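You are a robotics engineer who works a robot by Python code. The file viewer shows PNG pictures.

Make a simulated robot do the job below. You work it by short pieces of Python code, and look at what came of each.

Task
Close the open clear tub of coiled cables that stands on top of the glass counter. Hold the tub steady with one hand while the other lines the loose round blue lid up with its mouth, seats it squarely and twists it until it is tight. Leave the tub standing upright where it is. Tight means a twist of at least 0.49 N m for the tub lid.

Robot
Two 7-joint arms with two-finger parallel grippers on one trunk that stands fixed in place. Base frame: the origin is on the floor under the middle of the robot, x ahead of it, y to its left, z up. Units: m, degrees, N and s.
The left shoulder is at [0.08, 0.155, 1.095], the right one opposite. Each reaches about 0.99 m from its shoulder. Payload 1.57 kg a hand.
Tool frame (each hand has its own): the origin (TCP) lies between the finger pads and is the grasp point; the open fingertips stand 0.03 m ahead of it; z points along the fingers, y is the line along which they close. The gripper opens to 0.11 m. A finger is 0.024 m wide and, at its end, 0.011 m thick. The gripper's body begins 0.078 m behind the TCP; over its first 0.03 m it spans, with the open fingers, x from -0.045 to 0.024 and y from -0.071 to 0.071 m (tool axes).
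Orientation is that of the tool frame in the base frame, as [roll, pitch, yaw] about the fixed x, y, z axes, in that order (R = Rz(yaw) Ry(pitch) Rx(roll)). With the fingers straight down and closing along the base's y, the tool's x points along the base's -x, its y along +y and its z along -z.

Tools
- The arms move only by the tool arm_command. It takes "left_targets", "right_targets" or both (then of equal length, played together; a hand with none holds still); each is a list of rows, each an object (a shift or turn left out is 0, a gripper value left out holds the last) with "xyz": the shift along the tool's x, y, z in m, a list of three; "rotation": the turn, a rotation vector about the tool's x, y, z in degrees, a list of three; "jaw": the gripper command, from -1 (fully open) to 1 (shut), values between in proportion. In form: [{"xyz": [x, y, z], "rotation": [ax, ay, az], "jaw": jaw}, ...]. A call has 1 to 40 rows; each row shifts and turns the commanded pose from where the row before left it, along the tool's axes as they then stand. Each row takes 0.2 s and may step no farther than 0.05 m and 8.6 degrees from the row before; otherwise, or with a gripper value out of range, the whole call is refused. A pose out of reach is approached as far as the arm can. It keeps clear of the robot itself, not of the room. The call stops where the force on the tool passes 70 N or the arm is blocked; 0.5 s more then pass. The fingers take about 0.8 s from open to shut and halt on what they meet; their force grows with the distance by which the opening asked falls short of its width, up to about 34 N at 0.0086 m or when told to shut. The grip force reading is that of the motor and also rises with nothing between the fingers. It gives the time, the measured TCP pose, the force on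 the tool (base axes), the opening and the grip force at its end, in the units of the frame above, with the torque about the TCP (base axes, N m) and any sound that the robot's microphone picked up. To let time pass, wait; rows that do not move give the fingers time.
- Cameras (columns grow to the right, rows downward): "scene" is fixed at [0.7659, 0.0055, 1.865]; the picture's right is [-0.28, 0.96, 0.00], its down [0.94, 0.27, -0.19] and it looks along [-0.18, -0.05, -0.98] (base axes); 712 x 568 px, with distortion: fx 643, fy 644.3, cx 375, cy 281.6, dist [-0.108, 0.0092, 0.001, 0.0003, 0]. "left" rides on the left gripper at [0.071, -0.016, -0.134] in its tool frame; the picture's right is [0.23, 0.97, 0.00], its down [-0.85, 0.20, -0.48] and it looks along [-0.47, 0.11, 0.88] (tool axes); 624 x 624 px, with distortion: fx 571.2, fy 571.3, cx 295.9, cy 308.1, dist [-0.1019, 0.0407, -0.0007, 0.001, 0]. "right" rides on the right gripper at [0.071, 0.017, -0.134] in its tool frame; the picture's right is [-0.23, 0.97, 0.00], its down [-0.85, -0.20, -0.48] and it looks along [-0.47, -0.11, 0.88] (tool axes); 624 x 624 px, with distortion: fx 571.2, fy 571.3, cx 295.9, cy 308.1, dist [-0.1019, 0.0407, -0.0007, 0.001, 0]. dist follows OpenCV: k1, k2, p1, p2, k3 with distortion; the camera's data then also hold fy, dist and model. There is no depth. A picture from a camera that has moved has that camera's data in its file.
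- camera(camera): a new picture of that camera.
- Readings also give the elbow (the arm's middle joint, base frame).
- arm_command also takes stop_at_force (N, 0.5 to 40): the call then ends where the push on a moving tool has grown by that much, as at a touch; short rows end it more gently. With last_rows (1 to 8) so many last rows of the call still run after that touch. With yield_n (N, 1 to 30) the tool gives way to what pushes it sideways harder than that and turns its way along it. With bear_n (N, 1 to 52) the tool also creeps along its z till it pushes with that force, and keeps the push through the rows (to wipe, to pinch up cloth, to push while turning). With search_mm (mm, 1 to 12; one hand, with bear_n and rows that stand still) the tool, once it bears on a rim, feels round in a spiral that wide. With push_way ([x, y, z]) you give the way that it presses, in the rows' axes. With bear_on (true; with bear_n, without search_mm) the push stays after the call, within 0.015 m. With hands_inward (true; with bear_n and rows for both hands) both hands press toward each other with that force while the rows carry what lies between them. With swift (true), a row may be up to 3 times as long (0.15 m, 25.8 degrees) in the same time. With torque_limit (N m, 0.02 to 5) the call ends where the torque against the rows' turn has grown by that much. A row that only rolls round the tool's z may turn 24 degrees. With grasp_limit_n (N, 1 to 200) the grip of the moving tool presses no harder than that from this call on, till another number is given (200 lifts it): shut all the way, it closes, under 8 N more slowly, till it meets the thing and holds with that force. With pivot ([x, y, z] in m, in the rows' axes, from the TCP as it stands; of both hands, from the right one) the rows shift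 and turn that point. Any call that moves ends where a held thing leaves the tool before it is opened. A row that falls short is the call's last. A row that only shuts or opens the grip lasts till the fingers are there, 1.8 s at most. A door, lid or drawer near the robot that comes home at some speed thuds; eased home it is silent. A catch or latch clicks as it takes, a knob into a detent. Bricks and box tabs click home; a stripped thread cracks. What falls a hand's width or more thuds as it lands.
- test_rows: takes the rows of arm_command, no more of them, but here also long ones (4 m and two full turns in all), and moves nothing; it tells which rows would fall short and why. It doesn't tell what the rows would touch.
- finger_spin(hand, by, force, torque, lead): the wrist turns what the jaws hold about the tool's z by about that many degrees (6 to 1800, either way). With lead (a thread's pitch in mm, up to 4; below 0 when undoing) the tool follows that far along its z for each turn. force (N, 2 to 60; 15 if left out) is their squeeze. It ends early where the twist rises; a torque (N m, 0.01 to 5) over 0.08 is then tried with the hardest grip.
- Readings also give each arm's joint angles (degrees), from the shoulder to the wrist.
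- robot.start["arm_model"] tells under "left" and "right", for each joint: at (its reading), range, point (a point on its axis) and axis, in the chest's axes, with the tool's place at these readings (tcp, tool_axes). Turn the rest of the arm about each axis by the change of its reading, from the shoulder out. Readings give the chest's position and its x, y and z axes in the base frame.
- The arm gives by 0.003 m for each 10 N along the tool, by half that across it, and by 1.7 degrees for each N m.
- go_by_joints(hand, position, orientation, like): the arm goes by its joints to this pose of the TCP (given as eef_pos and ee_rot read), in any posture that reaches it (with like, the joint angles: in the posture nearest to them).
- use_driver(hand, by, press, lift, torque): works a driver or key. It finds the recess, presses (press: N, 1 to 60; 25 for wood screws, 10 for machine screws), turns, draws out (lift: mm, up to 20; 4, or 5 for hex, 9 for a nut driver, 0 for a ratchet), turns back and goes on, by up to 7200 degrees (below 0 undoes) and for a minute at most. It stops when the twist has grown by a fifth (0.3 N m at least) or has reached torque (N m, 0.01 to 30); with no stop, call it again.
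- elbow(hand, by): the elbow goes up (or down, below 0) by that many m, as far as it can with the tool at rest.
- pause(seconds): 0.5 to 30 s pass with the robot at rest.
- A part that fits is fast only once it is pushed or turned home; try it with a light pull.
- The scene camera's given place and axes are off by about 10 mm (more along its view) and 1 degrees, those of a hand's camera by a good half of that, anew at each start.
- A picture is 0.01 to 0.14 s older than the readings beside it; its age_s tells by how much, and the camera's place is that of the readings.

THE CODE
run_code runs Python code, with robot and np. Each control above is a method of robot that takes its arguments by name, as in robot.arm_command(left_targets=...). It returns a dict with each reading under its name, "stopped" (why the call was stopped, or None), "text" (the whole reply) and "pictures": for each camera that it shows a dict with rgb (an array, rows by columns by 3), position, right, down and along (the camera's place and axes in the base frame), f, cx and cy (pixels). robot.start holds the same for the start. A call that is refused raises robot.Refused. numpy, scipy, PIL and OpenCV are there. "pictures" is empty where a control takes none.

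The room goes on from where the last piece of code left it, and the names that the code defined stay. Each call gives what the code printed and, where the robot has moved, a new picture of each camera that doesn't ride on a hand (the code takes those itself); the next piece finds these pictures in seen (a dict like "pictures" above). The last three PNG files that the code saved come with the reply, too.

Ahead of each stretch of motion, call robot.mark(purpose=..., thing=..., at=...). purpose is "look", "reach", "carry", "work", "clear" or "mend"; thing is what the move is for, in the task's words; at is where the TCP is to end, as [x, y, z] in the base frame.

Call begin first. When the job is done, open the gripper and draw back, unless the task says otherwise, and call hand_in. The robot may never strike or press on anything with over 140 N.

Request:
begin()

```text
The code runs in /workdir/runs/start0.
time_s: 0.0
left_eef_pos: [0.4709, 0.2039, 1.2537]
left_ee_rot: [-180.0, -0.1, 180.0]
left_ft_force: [0.2, -0.1, -0.8]
left_ft_torque: [0.0, 0.03, 0.01]
left_gripper_width: 0.1101
left_grasp_force: 0.0
left_joint angles: [-1.8, -0.1, 0.6, 94.2, -9.2, 86.2, 3.0]
left_elbow: [0.1166, 0.2149, 1.4817]
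right_eef_pos: [0.4824, -0.1718, 1.2625]
right_ee_rot: [179.9, -0.1, -180.0]
right_ft_force: [-0.6, 0.1, 0.9]
right_ft_torque: [-0.03, 0.01, 0.01]
right_gripper_width: 0.11
right_grasp_force: 0.1
right_joint angles: [-6.3, 2.2, 0.8, 91.0, -9.1, 87.9, 7.5]
right_elbow: [0.1362, -0.2081, 1.4837]
chest position: [0.082, -0.0005, 1.0954]
chest axes: [[1.0, -0.0002, -0.0024], [0.0002, 1.0, -0.0001], [0.0024, 0.0001, 1.0]]
at 0 s; pictures: scene
```

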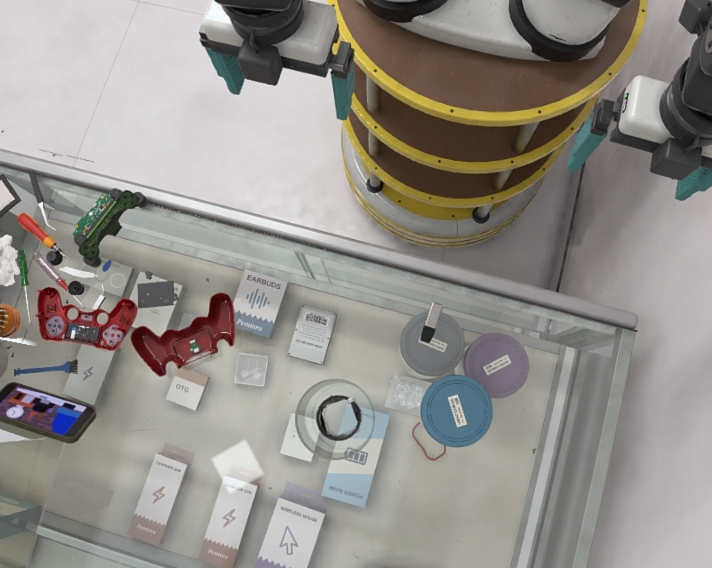

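```python
from PIL import Image
import cv2
print(robot.start.keys())
s=robot.start['pictures']['scene']
print({k:v for k,v in s.items() if k!='rgb'})
im=Image.fromarray(s['rgb']).crop((270,280,570,520)).resize((1200,960),Image.LANCZOS); im.save('a.png')
for h in ['left','right']:
    r=robot.camera(camera=h)
    p=r['pictures'][h]
    print({k:v for k,v in p.items() if k!='rgb'})
    Image.fromarray(p['rgb']).save(h+'.png')
    globals()['p0'+h]=p
print(robot.start['arm_model'])
```

```text
dict_keys(['stopped', 'text', 'time_s', 'left_eef_pos', 'left_ee_rot', 'left_ft_force', 'left_ft_torque', 'left_gripper_width', 'left_grasp_force', 'left_joint angles', 'left_elbow', 'right_eef_pos', 'right_ee_rot', 'right_ft_force', 'right_ft_torque', 'right_gripper_width', 'right_grasp_force', 'right_joint angles', 'right_elbow', 'chest position', 'chest axes', 'pictures', 'arm_model'])
{'position': array([0.7659, 0.0055, 1.865 ]), 'right': array([-0.277 ,  0.9609,  0.    ]), 'down': array([ 0.9441,  0.2722, -0.1862]), 'along': array([-0.1789, -0.0516, -0.9825]), 'f': 643.0, 'cx': 375.0, 'cy': 281.6, 'fy': 644.3, 'dist': array([-0.108 ,  0.0092,  0.001 ,  0.0003,  0.    ]), 'model': 'radial', 'age_s': 0.034}
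{'position': array([0.4   , 0.186 , 1.3878]), 'right': array([-2.275e-01,  9.737e-01, -2.000e-04]), 'down': array([0.8558, 0.2001, 0.4772]), 'along': array([ 0.4647,  0.1084, -0.8788]), 'f': 571.2, 'cx': 295.9, 'cy': 308.1, 'fy': 571.3, 'dist': array([-0.1019,  0.0407, -0.0007,  0.001 ,  0.    ]), 'model': 'radial', 'age_s': 0.022}
{'position': array([ 0.4119, -0.1552,  1.3967]), 'right': array([2.269e-01, 9.739e-01, 3.000e-04]), 'down': array([ 0.8556, -0.1996,  0.4777]), 'along': array([ 0.4653, -0.1082, -0.8785]), 'f': 571.2, 'cx': 295.9, 'cy': 308.1, 'fy': 571.3, 'dist': array([-0.1019,  0.0407, -0.0007,  0.001 ,  0.    ]), 'model': 'radial', 'age_s': 0.032}
{'left': {'at': [-1.77, -0.07, 0.63, 94.23, -9.18, 86.19, 3.02], 'range': [[-129.0, 129.0], [-84.0, 118.0], [-147.0, 147.0], [2.0, 147.0], [-164.0, 164.0], [-115.0, 115.0], [-172.0, 172.0]], 'point': [[-0.0023, 0.1311, -0.1478], [-0.0026, 0.1549, 0.0003], [-0.0031, 0.1737, 0.1165], [0.0345, 0.2158, 0.3879], [0.1481, 0.216, 0.4189], [0.3838, 0.2035, 0.4041], [0.3841, 0.2035, 0.3341]], 'axis': [[-0.0024, 0.1593, 0.9872], [0.0312, 0.9868, -0.1591], [0.0036, -0.1593, -0.9872], [0.0422, 0.9864, -0.159], [-0.9966, 0.0527, 0.0626], [0.0529, 0.9986, 0.0003], [-0.0038, -0.0001, 1.0]], 'slides': [False, False, False, False, False, False, False], 'tcp': [0.3847, 0.2035, 0.1611], 'tool_axes': [[-1.0, 0.0002, -0.0038], [0.0002, 1.0, 0.0001], [0.0038, 0.0001, -1.0]]}, 'right': {'at': [-6.28, 2.2, 0.75, 91.02, -9.14, 87.86, 7.46], 'range': [[-129.0, 129.0], [-84.0, 118.0], [-147.0, 147.0], [2.0, 147.0], [-164.0, 164.0], [-115.0, 115.0], [-172.0, 172.0]], 'point': [[-0.0023, -0.1311, -0.1478], [-0.0026, -0.1551, 0.0003], [0.0016, -0.1733, 0.1165], [0.0496, -0.211, 0.3869], [0.1619, -0.2025, 0.4212], [0.3963, -0.1718, 0.4133], [0.3966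, -0.1718, 0.3433]], 'axis': [[0.0024, 0.1594, -0.9872], [-0.1098, 0.9813, 0.1581], [0.0357, -0.1551, 0.9872], [-0.1228, 0.9797, 0.1584], [0.991, 0.1296, -0.0334], [-0.1297, 0.9916, -0.0004], [0.0039, 0.0001, -1.0]], 'slides': [False, False, False, False, False, False, False], 'tcp': [0.3972, -0.1718, 0.1703], 'tool_axes': [[-1.0, 0.0002, -0.0039], [0.0002, 1.0, 0.0001], [0.0039, 0.0001, -1.0]]}}
at 0 s; pictures: a.png, left.png, right.png
```

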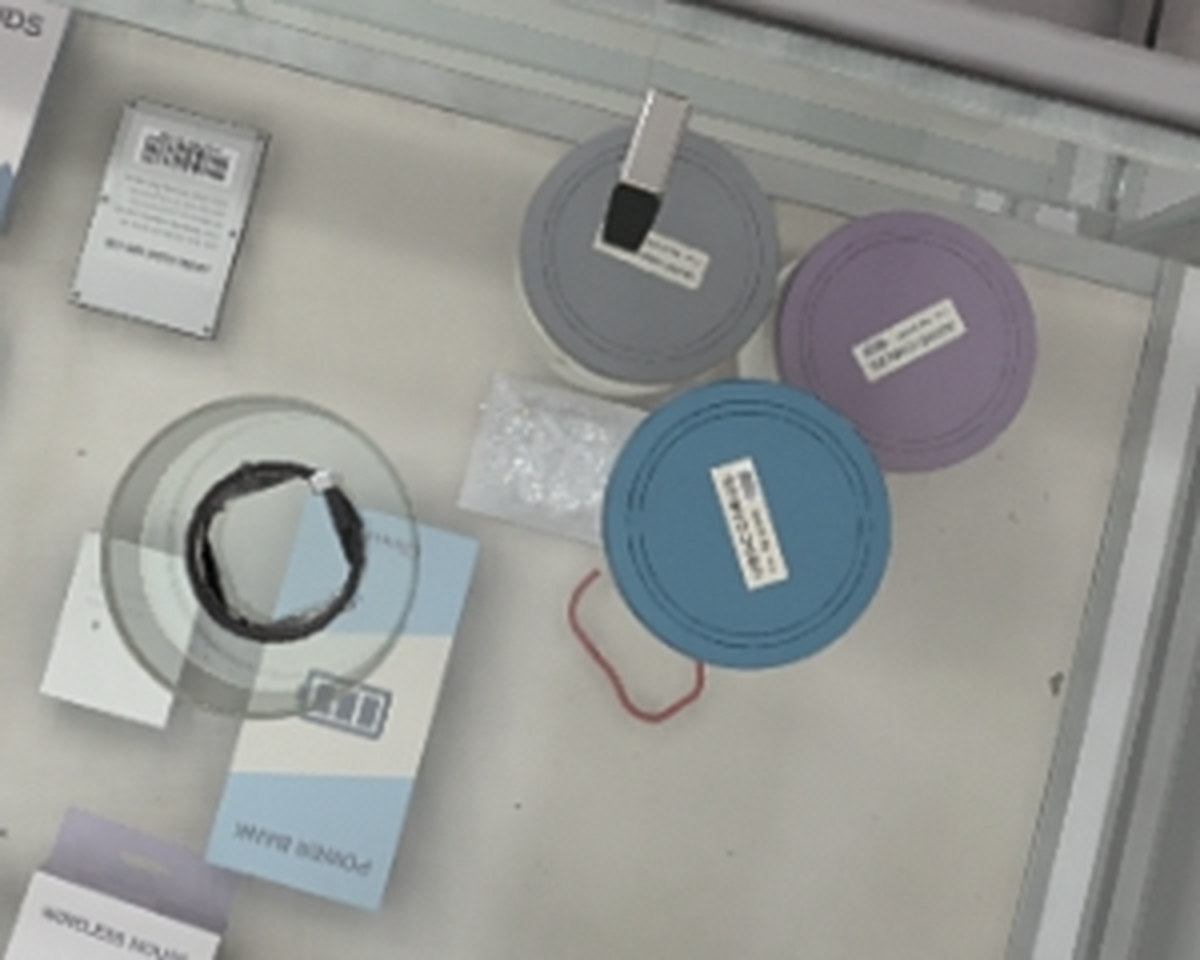

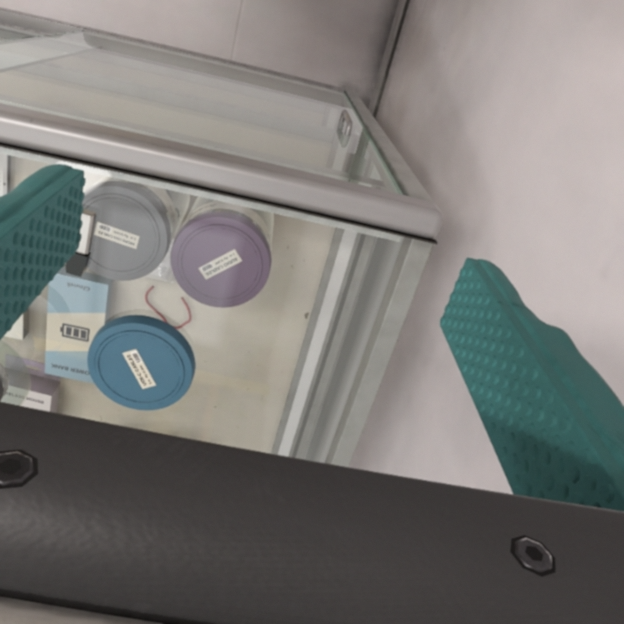

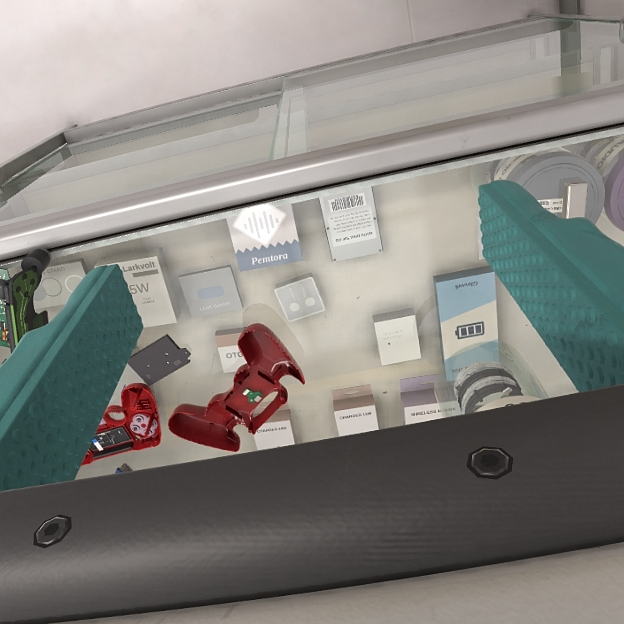

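```python
from scipy.spatial.transform import Rotation as Rot
from scipy.optimize import least_squares
def K(p): return np.array([[p['f'],0,p['cx']],[0,p.get('fy',p['f']),p['cy']],[0,0,1.]])
def Rc(p):
    M=np.array([p['right'],p['down'],p['along']],float)
    u,_,vt=np.linalg.svd(M); return u@vt
def ray(p,uv):
    n=cv2.undistortPoints(np.array(uv,float).reshape(-1,1,2),K(p),np.array(p['dist'],float)).reshape(-1,2)
    d=np.c_[n,np.ones(len(n))]@Rc(p)
    return d/np.linalg.norm(d,axis=1,keepdims=True)
def proj(p,X):
    X=np.array(X,float).reshape(-1,3)
    c=(X-np.array(p['position']))@Rc(p).T
    uv,_=cv2.projectPoints(c,np.zeros(3),np.zeros(3),K(p),np.array(p['dist'],float))
    return uv.reshape(-1,2)
def onz(p,uv,z):
    d=ray(p,uv); o=np.array(p['position'])
    return o+d*((z-o[2])/d[:,2])[:,None]
def tri(obs):
    A=np.zeros((3,3));b=np.zeros(3)
    for p,uv in obs:
        d=ray(p,uv)[0];M=np.eye(3)-np.outer(d,d);A+=M;b+=M@np.array(p['position'])
    X=np.linalg.solve(A,b)
    return X,[proj(p,X)[0]-uv for p,uv in obs]
def crop(p,box,sc,name):
    im=Image.fromarray(p['rgb']).crop(box); im=im.resize((im.width*sc,im.height*sc),Image.BICUBIC); im.save(name)
np.set_printoptions(precision=4,suppress=True)
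s0=s
print('lid',tri([(s0,(457,410.5)),(p0left,(138.5,368.5))]))
print('purple',tri([(s0,(497,364.5)),(p0left,(220.5,264))]))
print('grey',tri([(s0,(433,343)),(p0left,(117,236))]))
print('batt',tri([(s0,(356,456)),(p0left,(75,332)),(p0right,(470,331))]))
print('corner',tri([(s0,(636,329)),(p0left,(437,241))]))
crop(p0left,(0,160,300,460),4,'left.png')
crop(p0right,(400,150,624,450),4,'right.png')
crop(s0,(280,360,400,480),8,'a.png')
```

```text
lid (array([0.7413, 0.1146, 0.9354]), [array([-3.6609, -2.7048]), array([5.6863, 3.4697])])
purple (array([0.6538, 0.1693, 0.8496]), [array([-2.5359, -1.722 ]), array([3.9186, 2.4776])])
grey (array([0.6475, 0.0622, 0.8502]), [array([-2.8229, -2.6888]), array([5.0124, 3.6774])])
batt (array([ 0.8579, -0.0107,  0.726 ]), [array([-4.7026, -3.6342]), array([5.8923, 2.7621]), array([1.1871, 0.5105])])
corner (array([0.5543, 0.3516, 0.9184]), [array([-1.0097, -0.2433]), array([1.5974, 0.6057])])
at 0 s; pictures: left.png, right.png, a.png
```

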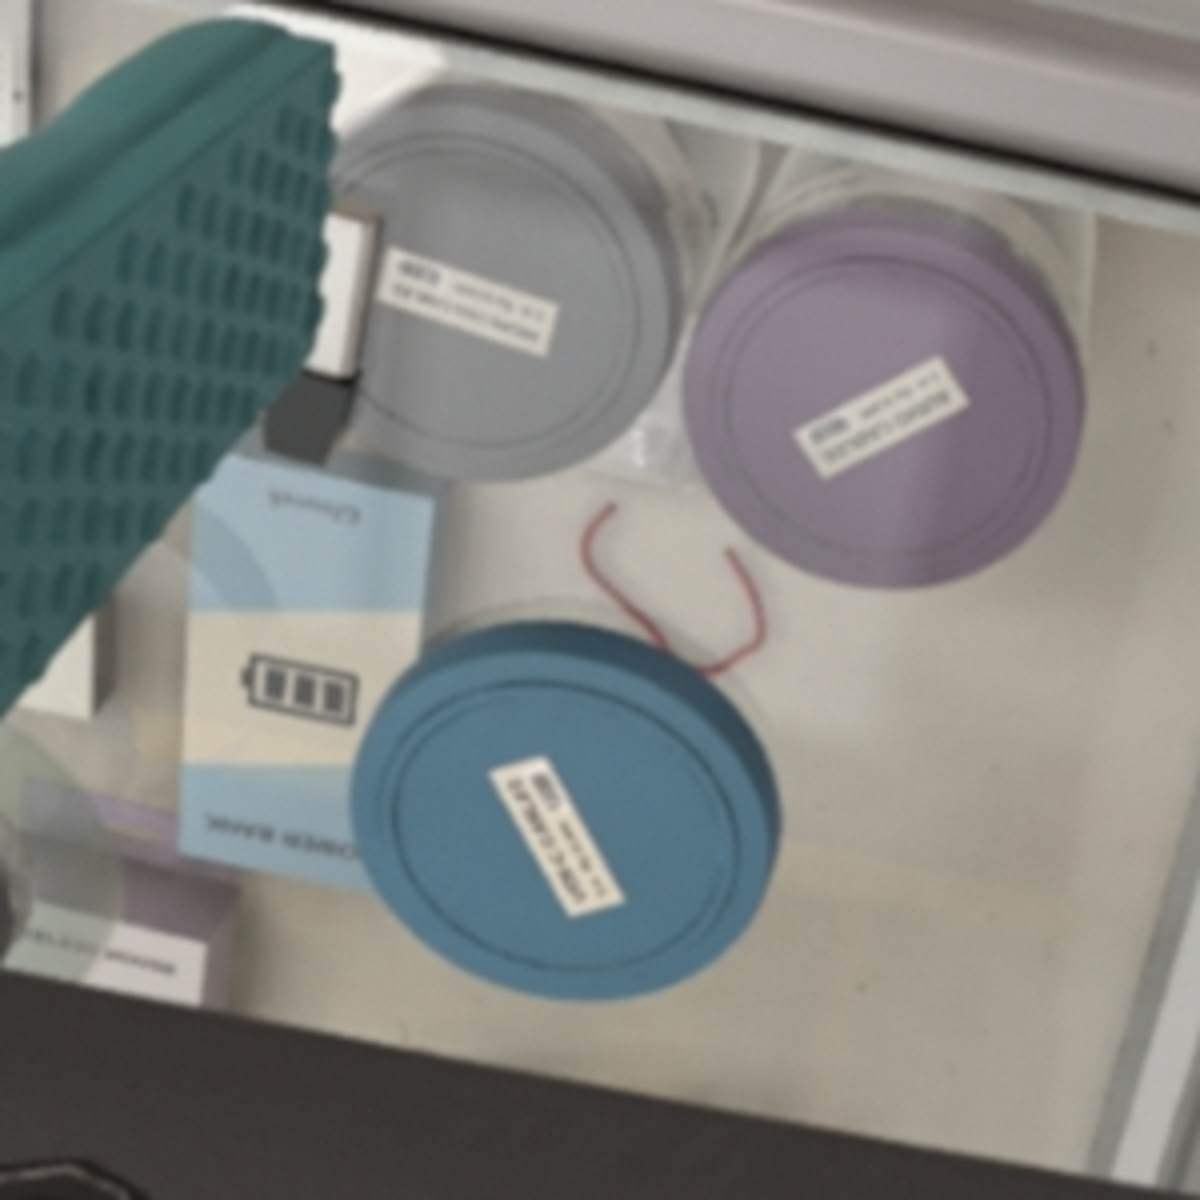

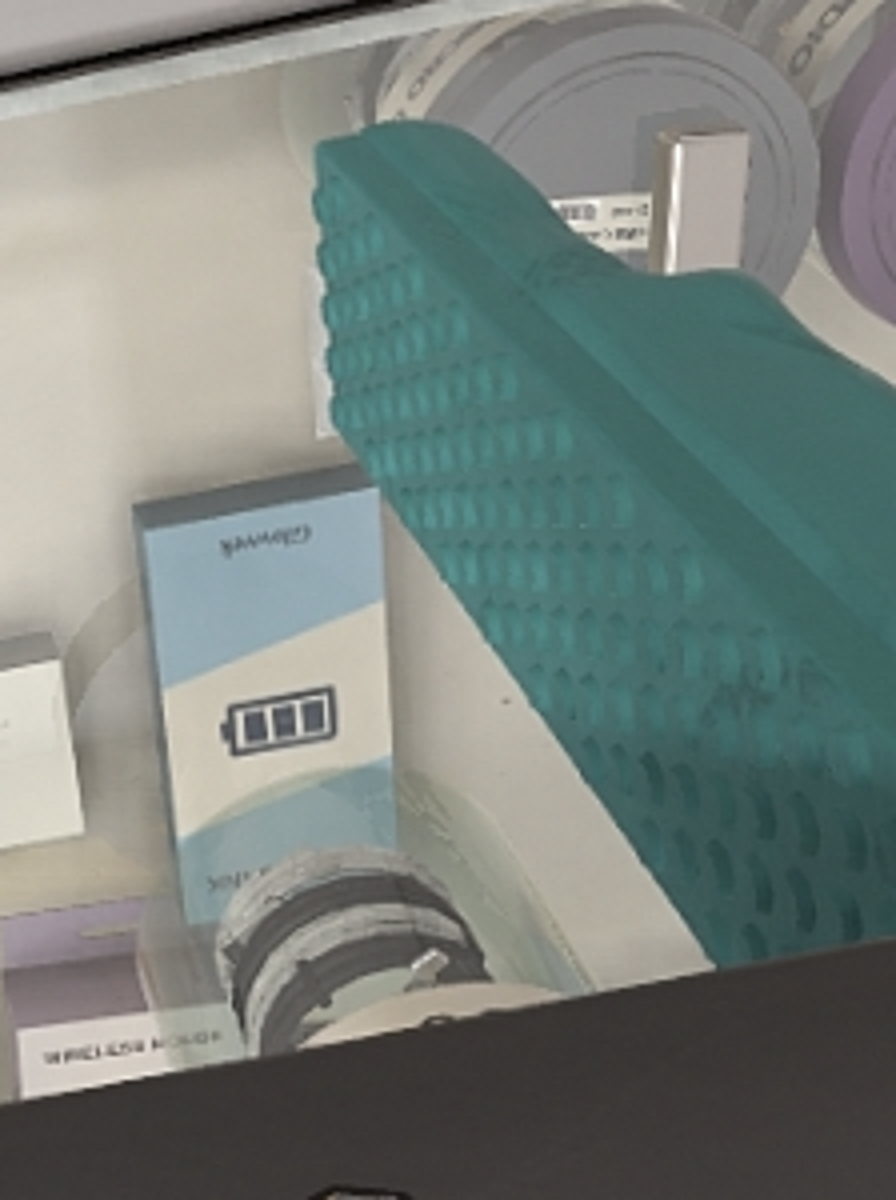

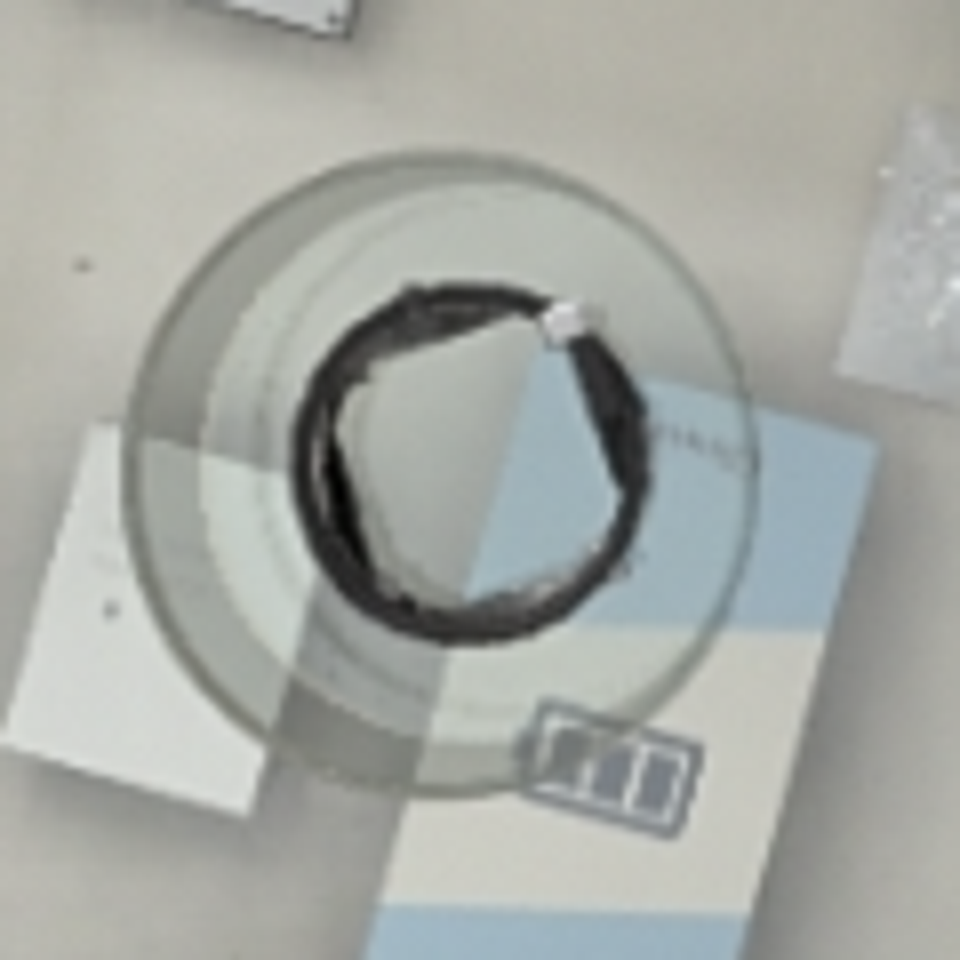

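```python
from PIL import ImageDraw
def gcrop(p,box,sc,name,step=20,pts=None,gain=None):
    a=p['rgb'] if isinstance(p,dict) else p
    im=Image.fromarray(a).crop(box); im=im.resize((im.width*sc,im.height*sc),Image.BICUBIC)
    if gain:
        b=np.array(im).astype(float); m=b.mean(); im=Image.fromarray(np.clip((b-m)*gain+128,0,255).astype(np.uint8))
    d=ImageDraw.Draw(im)
    for x in range((box[0]//step+1)*step,box[2],step):
        X=(x-box[0]+.5)*sc; d.line([(X,0),(X,8)],fill=(255,0,0)); d.text((X+2,8),str(x),fill=(255,0,0))
    for y in range((box[1]//step+1)*step,box[3],step):
        Y=(y-box[1]+.5)*sc; d.line([(0,Y),(8,Y)],fill=(255,0,0)); d.text((10,Y-5),str(y),fill=(255,0,0))
    if pts is not None:
        for u,v in pts:
            X=(u-box[0]+.5)*sc;Y=(v-box[1]+.5)*sc; d.ellipse([X-1,Y-1,X+1,Y+1],fill=(255,0,0))
    im.save(name)
gcrop(s0,(120,250,420,550),4,'a.png')
gcrop(p0right,(210,160,510,460),4,'right.png')
gcrop(s0,(380,280,660,480),4,'b.png')
```

```text
at 0 s; pictures: a.png, right.png, b.png
```

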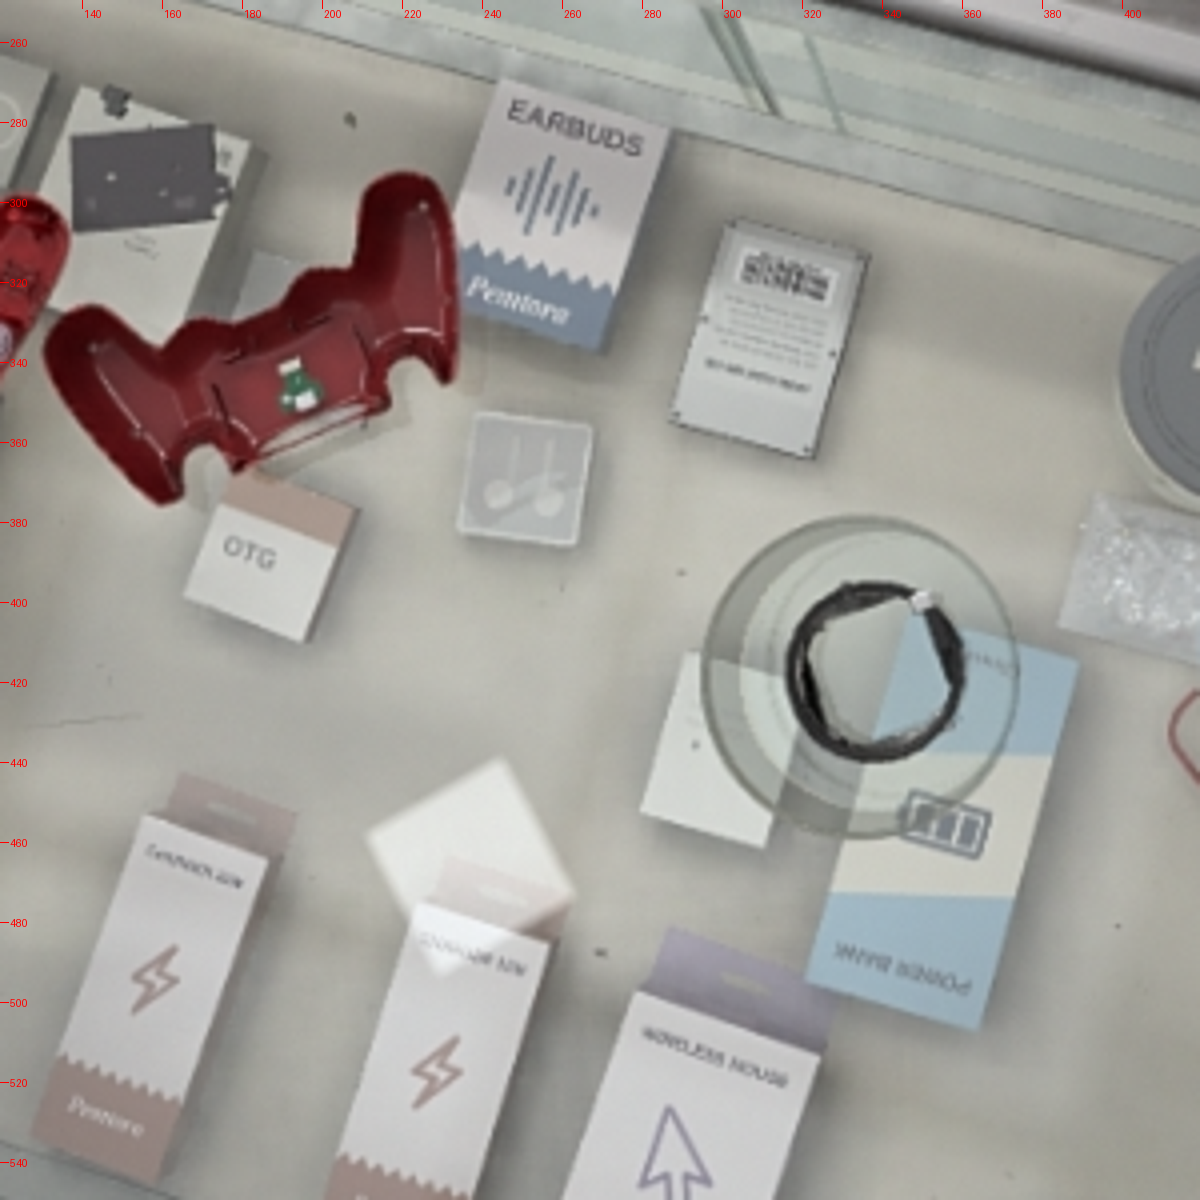

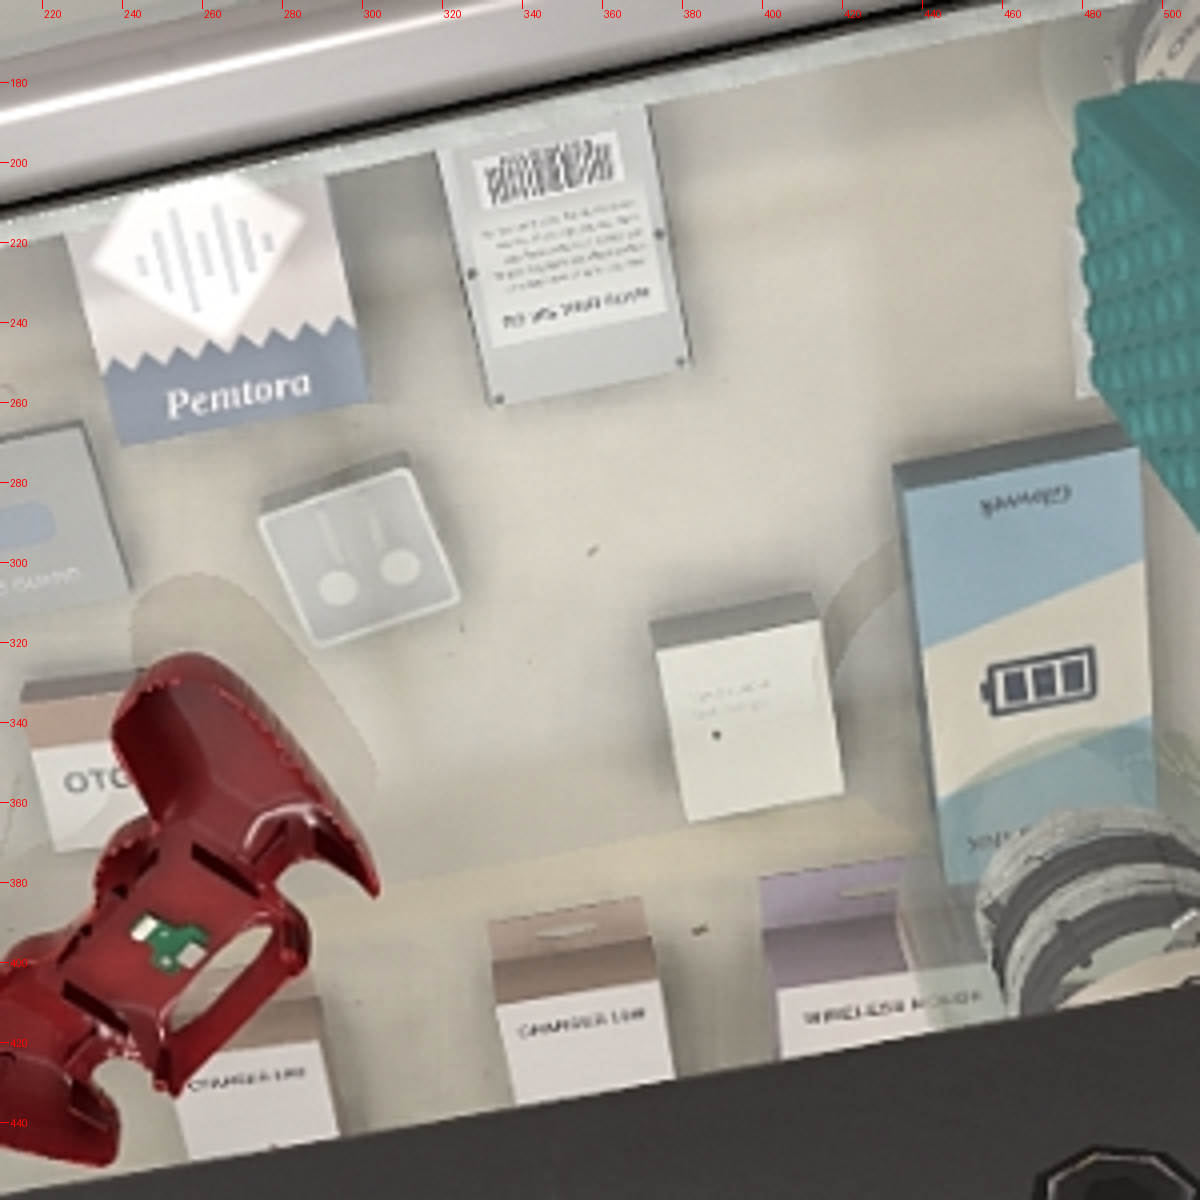

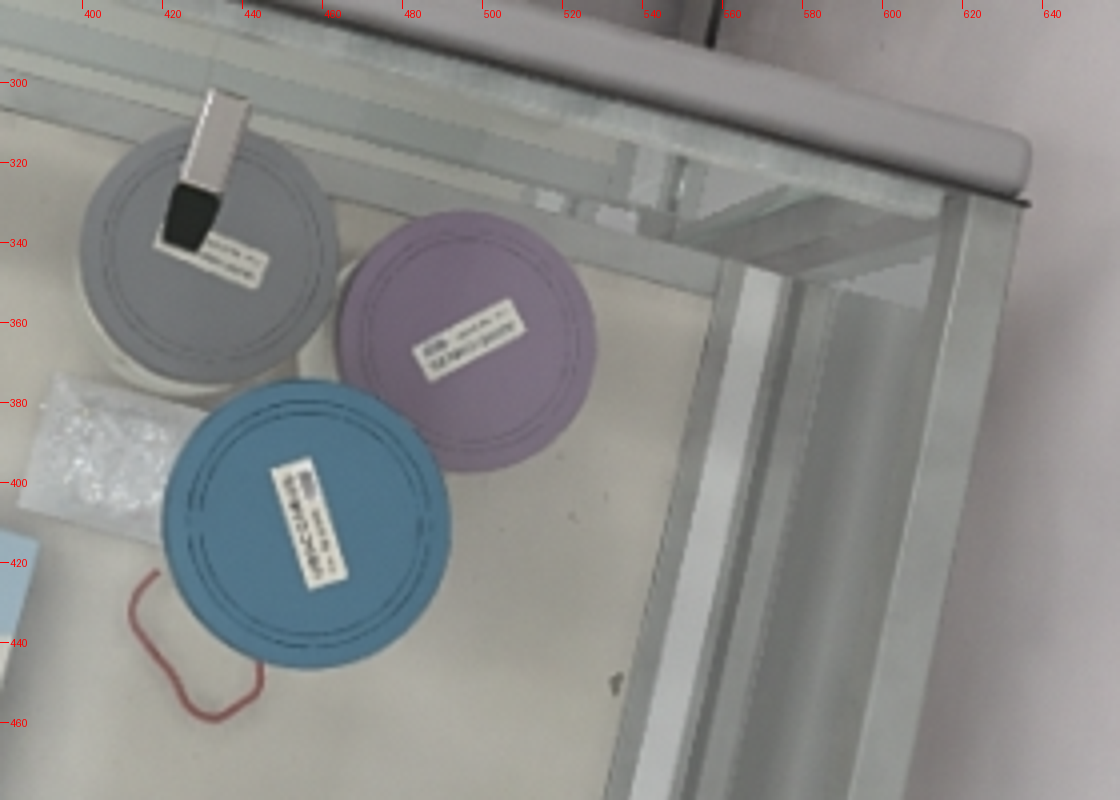

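```python
def C(x0,y0,sc): return lambda X,Y:(x0+X/sc-.5,y0+Y/sc-.5)
A=C(120,250,4);R_=C(210,160,4);B=C(380,280,4);L=C(0,160,4);R2=C(400,150,4)
F={
'd1':{'s0':A(677,416),'r0':R_(499,399)},'d2':{'s0':A(807,450),'r0':R_(681,362)},
'd3':{'s0':A(705,319),'r0':R_(472,273)},'d4':{'s0':A(832,353),'r0':R_(659,234)},
'pem':{'s0':A(602,354),'r0':R_(371,402)},'sp1':{'s0':A(681,572),'r0':R_(593,550)},'sp2':{'s0':A(601,953),'r0':R_(700,930)},
'wdot':{'s0':A(695,745),'r0':R_(716,735)},'wbl':{'s0':A(640,811),'r0':R_(689,822)},
'wbr':{'s0':A(765,848),'r0':R_(844,793),'l0':L(92,716)},
'ptr':{'s0':A(1079,662),'r0':R_(1138,448),'l0':L(435,497)},
'bat':{'s0':A(946,825),'r0':R_(1043,682),'l0':L(303,689)},
'pbl':{'s0':A(805,979),'r0':R_(947,884),'l0':L(181,853)},
'mtl':{'s0':A(637,991),'r0':R_(776,991)},'mtr':{'s0':A(820,1056),'l0':L(207,939)},
'g1':{'s0':A(290,367),'r0':R_(146,927)},'g2':{'s0':A(305,402),'r0':R_(191,957)},
'b1':{'s0':B(270,469),'l0':L(488,771)},'b2':{'s0':B(309,457),'l0':L(545,755)},'b3':{'s0':B(348,577),'l0':L(625,901)},'b4':{'s0':B(309,590),'l0':L(571,918)},
'p1':{'s0':B(412,350),'l0':L(793,432)},'p2':{'s0':B(510,298),'l0':L(942,356)},'p3':{'s0':B(526,328),'l0':L(969,404)},'p4':{'s0':B(430,382),'l0':L(824,480)},
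'gr1':{'s0':B(270,259),'l0':L(558,305)},'gr2':{'s0':B(258,290),'l0':L(546,356)},
'wire':{'s0':B(158,571),'l0':L(614,506)},'sp3':{'s0':B(616,683),'l0':(306,315)},'cor':{'s0':B(1029,204),'l0':(437,241)},
'usb':{'s0':B(250,98),'r0':R2(747,133),'l0':L(362,220)},
}
views={'s0':('scene',s0),'l0':('left',p0left),'r0':('right',p0right)}
cal={'scene':np.zeros(6),'left':np.zeros(6),'right':np.zeros(6)}
def adj(p,c):
    M=Rc(p); q=dict(p)
    q['position']=np.array(p['position'])+M.T@c[:3]
    M2=Rot.from_rotvec(c[3:]).as_matrix()@M
    q['right'],q['down'],q['along']=M2
    return q
def BA(extra=None,verbose=True):
    global cal,X3
    names=[n for n in F if len(F[n])>1]
    X0=np.array([tri([(adj(views[v][1],cal[views[v][0]]),np.array(uv)) for v,uv in F[n].items()])[0] for n in names])
    cams=['scene','left','right']
    sig=np.r_[[.008,.008,.014],[np.radians(.8)]*3,[.004]*3,[np.radians(.45)]*3,[.004]*3,[np.radians(.45)]*3]
    idx={v:[i for i,n in enumerate(names) if v in F[n]] for v in views}
    uvs={v:np.array([F[names[i]][v] for i in idx[v]]) for v in views}
    def res(x):
        c={k:x[6*i:6*i+6] for i,k in enumerate(cams)}; X=x[18:].reshape(-1,3)
        r=[x[:18]/sig]
        for v,(k,p) in views.items():
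            if idx[v]: r.append(((proj(adj(p,c[k]),X[idx[v]])-uvs[v])/.5).ravel())
        if extra: r.append(extra(c,dict(zip(names,X))))
        return np.concatenate(r)
    o=least_squares(res,np.r_[np.concatenate([cal[k] for k in cams]),X0.ravel()],loss='soft_l1',f_scale=2,x_scale=0.01)
    cal={k:o.x[6*i:6*i+6] for i,k in enumerate(cams)}; X3=dict(zip(names,o.x[18:].reshape(-1,3)))
    cov=np.linalg.inv(o.jac.T@o.jac); sd=np.sqrt(np.diag(cov))
    for i,k in enumerate(cams): print(k,cal[k][:3]*1000,np.degrees(cal[k][3:]),'sd',sd[6*i:6*i+3]*1000)
    if verbose:
        for i,n in enumerate(names):
            print(n,X3[n],'sd',(sd[18+3*i:21+3*i]*1000).round(1),{v:np.round(proj(adj(views[v][1],cal[views[v][0]]),X3[n])[0]-uv,1).tolist() for v,uv in F[n].items()})
BA()
def V(v): return adj(views[v][1],cal[views[v][0]])
```

```text
scene [-2.1797 -2.3191  1.0253] [-0.4424 -0.0961 -1.001 ] sd [4.4721 5.9811 8.5394]
left [-0.0188  1.1002  4.455 ] [ 0.0236 -0.279   0.1827] sd [3.5665 3.0431 3.6877]
right [-0.4746 -0.6406 -4.0604] [ 0.0639 -0.1747  0.1742] sd [3.5365 3.0447 3.5309]
d1 [ 0.712  -0.1723  0.7196] sd [ 7.2  5.9 14.9] {'s0': [0.1, 0.0], 'r0': [-0.1, 0.0]}
d2 [ 0.7114 -0.1124  0.7213] sd [ 7.1  5.3 14.7] {'s0': [-0.1, 0.0], 'r0': [0.1, -0.1]}
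d3 [ 0.6672 -0.1722  0.7206] sd [ 6.6  5.8 15. ] {'s0': [0.1, 0.0], 'r0': [-0.1, 0.0]}
d4 [ 0.6669 -0.1127  0.7219] sd [ 6.5  5.2 14.8] {'s0': [0.2, -0.0], 'r0': [-0.1, 0.1]}
pem [ 0.6957 -0.2108  0.7377] sd [ 6.9  6.2 14.4] {'s0': [-0.8, -0.0], 'r0': [0.4, -0.2]}
sp1 [ 0.7775 -0.1521  0.7118] sd [ 8.2  5.8 15. ] {'s0': [0.2, 0.0], 'r0': [-0.1, 0.1]}
sp2 [ 0.9449 -0.1403  0.7116] sd [11.   6.1 15.4] {'s0': [0.1, 0.0], 'r0': [-0.1, 0.0]}
wdot [ 0.8467 -0.123   0.7328] sd [ 9.1  5.6 14.5] {'s0': [0.1, 0.0], 'r0': [-0.1, 0.0]}
wbl [ 0.8797 -0.1378  0.7341] sd [ 9.7  5.8 14.5] {'s0': [0.2, 0.0], 'r0': [-0.2, 0.1]}
wbr [ 0.8803 -0.0824  0.7328] sd [ 9.7  5.4 14.6] {'s0': [-0.1, -0.1], 'r0': [-0.0, -0.3], 'l0': [0.1, 0.3]}
ptr [0.7691 0.028  0.732 ] sd [ 7.8  4.9 14.1] {'s0': [0.2, 0.0], 'r0': [-0.2, -0.2], 'l0': [-0.1, 0.3]}
bat [ 0.8504 -0.01    0.7339] sd [ 9.1  5.1 14.4] {'s0': [-0.1, -0.1], 'r0': [0.0, 0.1], 'l0': [0.1, -0.0]}
pbl [ 0.9286 -0.0504  0.7339] sd [10.6  5.4 14.7] {'s0': [0.1, 0.1], 'r0': [0.1, 0.4], 'l0': [-0.1, -0.6]}
mtl [ 0.9504 -0.1176  0.7475] sd [10.9  5.8 14.3] {'s0': [-0.4, -0.0], 'r0': [0.3, -0.2]}
mtr [ 0.9552 -0.0357  0.7464] sd [11.   5.4 14.5] {'s0': [-0.1, -0.1], 'l0': [0.1, 0.1]}
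g1 [ 0.7422 -0.283   0.93  ] sd [6.6 6.4 9.2] {'s0': [0.2, 0.1], 'r0': [-0.2, 0.1]}
g2 [ 0.753  -0.2736  0.9313] sd [6.8 6.3 9.2] {'s0': [-0.0, -0.0], 'r0': [0.0, -0.0]}
b1 [0.7223 0.096  0.9382] sd [6.1 4.3 9. ] {'s0': [-0.0, -0.0], 'l0': [0.0, 0.0]}
b2 [0.7147 0.1087 0.9381] sd [6.  4.4 9. ] {'s0': [0.1, 0.1], 'l0': [-0.1, -0.1]}
b3 [0.7519 0.1319 0.9384] sd [6.5 4.6 9. ] {'s0': [-0.0, -0.0], 'l0': [0.0, 0.0]}
b4 [0.7598 0.1196 0.9389] sd [6.6 4.5 9. ] {'s0': [0.0, 0.0], 'l0': [-0.0, -0.0]}
p1 [0.6596 0.1468 0.8557] sd [ 5.8  4.8 10.8] {'s0': [-0.1, -0.1], 'l0': [0.1, 0.1]}
p2 [0.6301 0.1798 0.8562] sd [ 5.5  5.  10.8] {'s0': [0.1, 0.0], 'l0': [-0.0, -0.0]}
p3 [0.6404 0.1887 0.8584] sd [ 5.6  5.1 10.7] {'s0': [0.4, 0.2], 'l0': [-0.2, -0.1]}
p4 [0.6702 0.1566 0.8575] sd [ 5.9  4.9 10.7] {'s0': [0.1, 0.1], 'l0': [-0.1, -0.0]}
gr1 [0.6392 0.0841 0.8549] sd [ 5.5  4.4 10.8] {'s0': [-0.3, -0.2], 'l0': [0.2, 0.1]}
gr2 [0.6526 0.0828 0.8568] sd [ 5.6  4.4 10.7] {'s0': [-0.0, -0.0], 'l0': [0.0, 0.0]}
wire [0.768  0.0822 0.7144] sd [ 7.9  5.1 14.6] {'s0': [0.2, 0.2], 'l0': [-0.2, -0.1]}
sp3 [0.7637 0.2886 0.7149] sd [ 8.   7.2 14.7] {'s0': [0.0, 0.0], 'l0': [-0.0, -0.0]}
cor [0.5544 0.3511 0.9207] sd [4.8 6.8 9.6] {'s0': [-0.1, -0.0], 'l0': [0.1, 0.0]}
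usb [0.594  0.0567 0.9343] sd [4.7 3.9 8.8] {'s0': [-0.2, 0.0], 'r0': [0.1, -0.0], 'l0': [0.0, -0.0]}
at 0 s; pictures: none, as the robot has not moved
```

```python
from scipy.ndimage import map_coordinates, gaussian_filter
def circ(c,r,n=90):
    t=np.linspace(0,2*np.pi,n,endpoint=False); return np.c_[c[0]+r*np.cos(t),c[1]+r*np.sin(t),np.full(n,c[2])]
def fitc(P):
    o=least_squares(lambda x:np.hypot(P[:,0]-x[0],P[:,1]-x[1])-x[2],[*P[:,:2].mean(0),.05],loss='soft_l1',f_scale=.0005); return o.x,o.fun.std()
def blue_edge(p,c,rmax,n=120):
    a=p['rgb'].astype(float); g=a[...,0]  # red channel low on blue
    bl=(a[...,2]-a[...,0])/(a.sum(2)+1)
    out=[]
    for t in np.linspace(0,2*np.pi,n,endpoint=False):
        r=np.arange(rmax*.5,rmax,.1); u=c[0]+r*np.cos(t); v=c[1]+r*np.sin(t)
        b=map_coordinates(bl,[v,u],order=1); k=np.where(b>.12)[0]
        if not len(k): continue
        k=k[-1]; gg=map_coordinates(g,[v,u],order=1)
        lo=max(k-25,0); hi=min(k+35,len(r)-1); m=(gg[lo]+gg[hi])/2
        j=lo+np.argmax(gg[lo:hi]>m); out.append((u[j],v[j]))
    return np.array(out)
e=blue_edge(s0,(457,410),48)
print('lid scene',fitc(onz(V('s0'),e,.938)))
el=blue_edge(p0left,(141,363),70)
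P=onz(V('l0'),el,.938); 
print('lid left far half',fitc(P[el[:,1]>368]))
print('lid centre',np.mean([X3[k] for k in ['b1','b2','b3','b4']],0))
for z in [.925,.92,.915]:
    print(z,fitc(np.r_[onz(V('l0'),el[el[:,1]<350],z),P[el[:,1]>375]]))
T=C(280,360,8)
rim=[T(*q) for q in [(122,470),(440,148),(760,470),(440,800),(212,245),(670,245),(215,705),(668,700),(150,340),(735,345)]]
base=[T(*q) for q in [(200,470),(480,180),(280,262),(290,672),(470,745),(225,345),(228,585)]]
for z in [1.0,1.02,1.04,1.06]: print('rim',z,fitc(onz(V('s0'),rim,z)))
print('base',fitc(onz(V('s0'),base,.922)))
pe=[B(*q) for q in [(597,340),(470,210),(470,472),(378,248),(560,248),(562,432)]]
print('purple',fitc(onz(V('s0'),pe,.857)))
gcrop(p0left,(0,280,120,430),8,'left.png',gain=2)
gcrop(p0right,(420,310,570,430),8,'right.png',gain=1.5)
gcrop(s0,(280,360,400,480),8,'a.png',gain=3)
```

```text
lid scene (array([0.7372, 0.1134, 0.0516]), np.float64(0.00040607300151600874))
lid left far half (array([0.7358, 0.1143, 0.0509]), np.float64(0.00042614450574553523))
lid centre [0.7372 0.1141 0.9384]
0.925 (array([0.7361, 0.1141, 0.0507]), np.float64(0.00034251942249935587))
0.92 (array([0.7376, 0.1139, 0.0495]), np.float64(0.0008932677588774199))
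0.915 (array([0.739 , 0.1136, 0.0483]), np.float64(0.00156125079498948))
rim 1.0 (array([ 0.791 , -0.047 ,  0.0529]), np.float64(0.00014166791062126538))
rim 1.02 (array([ 0.7904, -0.0458,  0.0517]), np.float64(0.00013838955159868537))
rim 1.04 (array([ 0.7898, -0.0447,  0.0505]), np.float64(0.00013511125369835157))
rim 1.06 (array([ 0.7892, -0.0435,  0.0493]), np.float64(0.00013183303351667144))
base (array([ 0.7898, -0.0454,  0.0502]), np.float64(0.00015331186920051722))
purple (array([0.65  , 0.1679, 0.0507]), np.float64(0.00046565620387237835))
at 0 s; pictures: left.png, right.png, a.png
```

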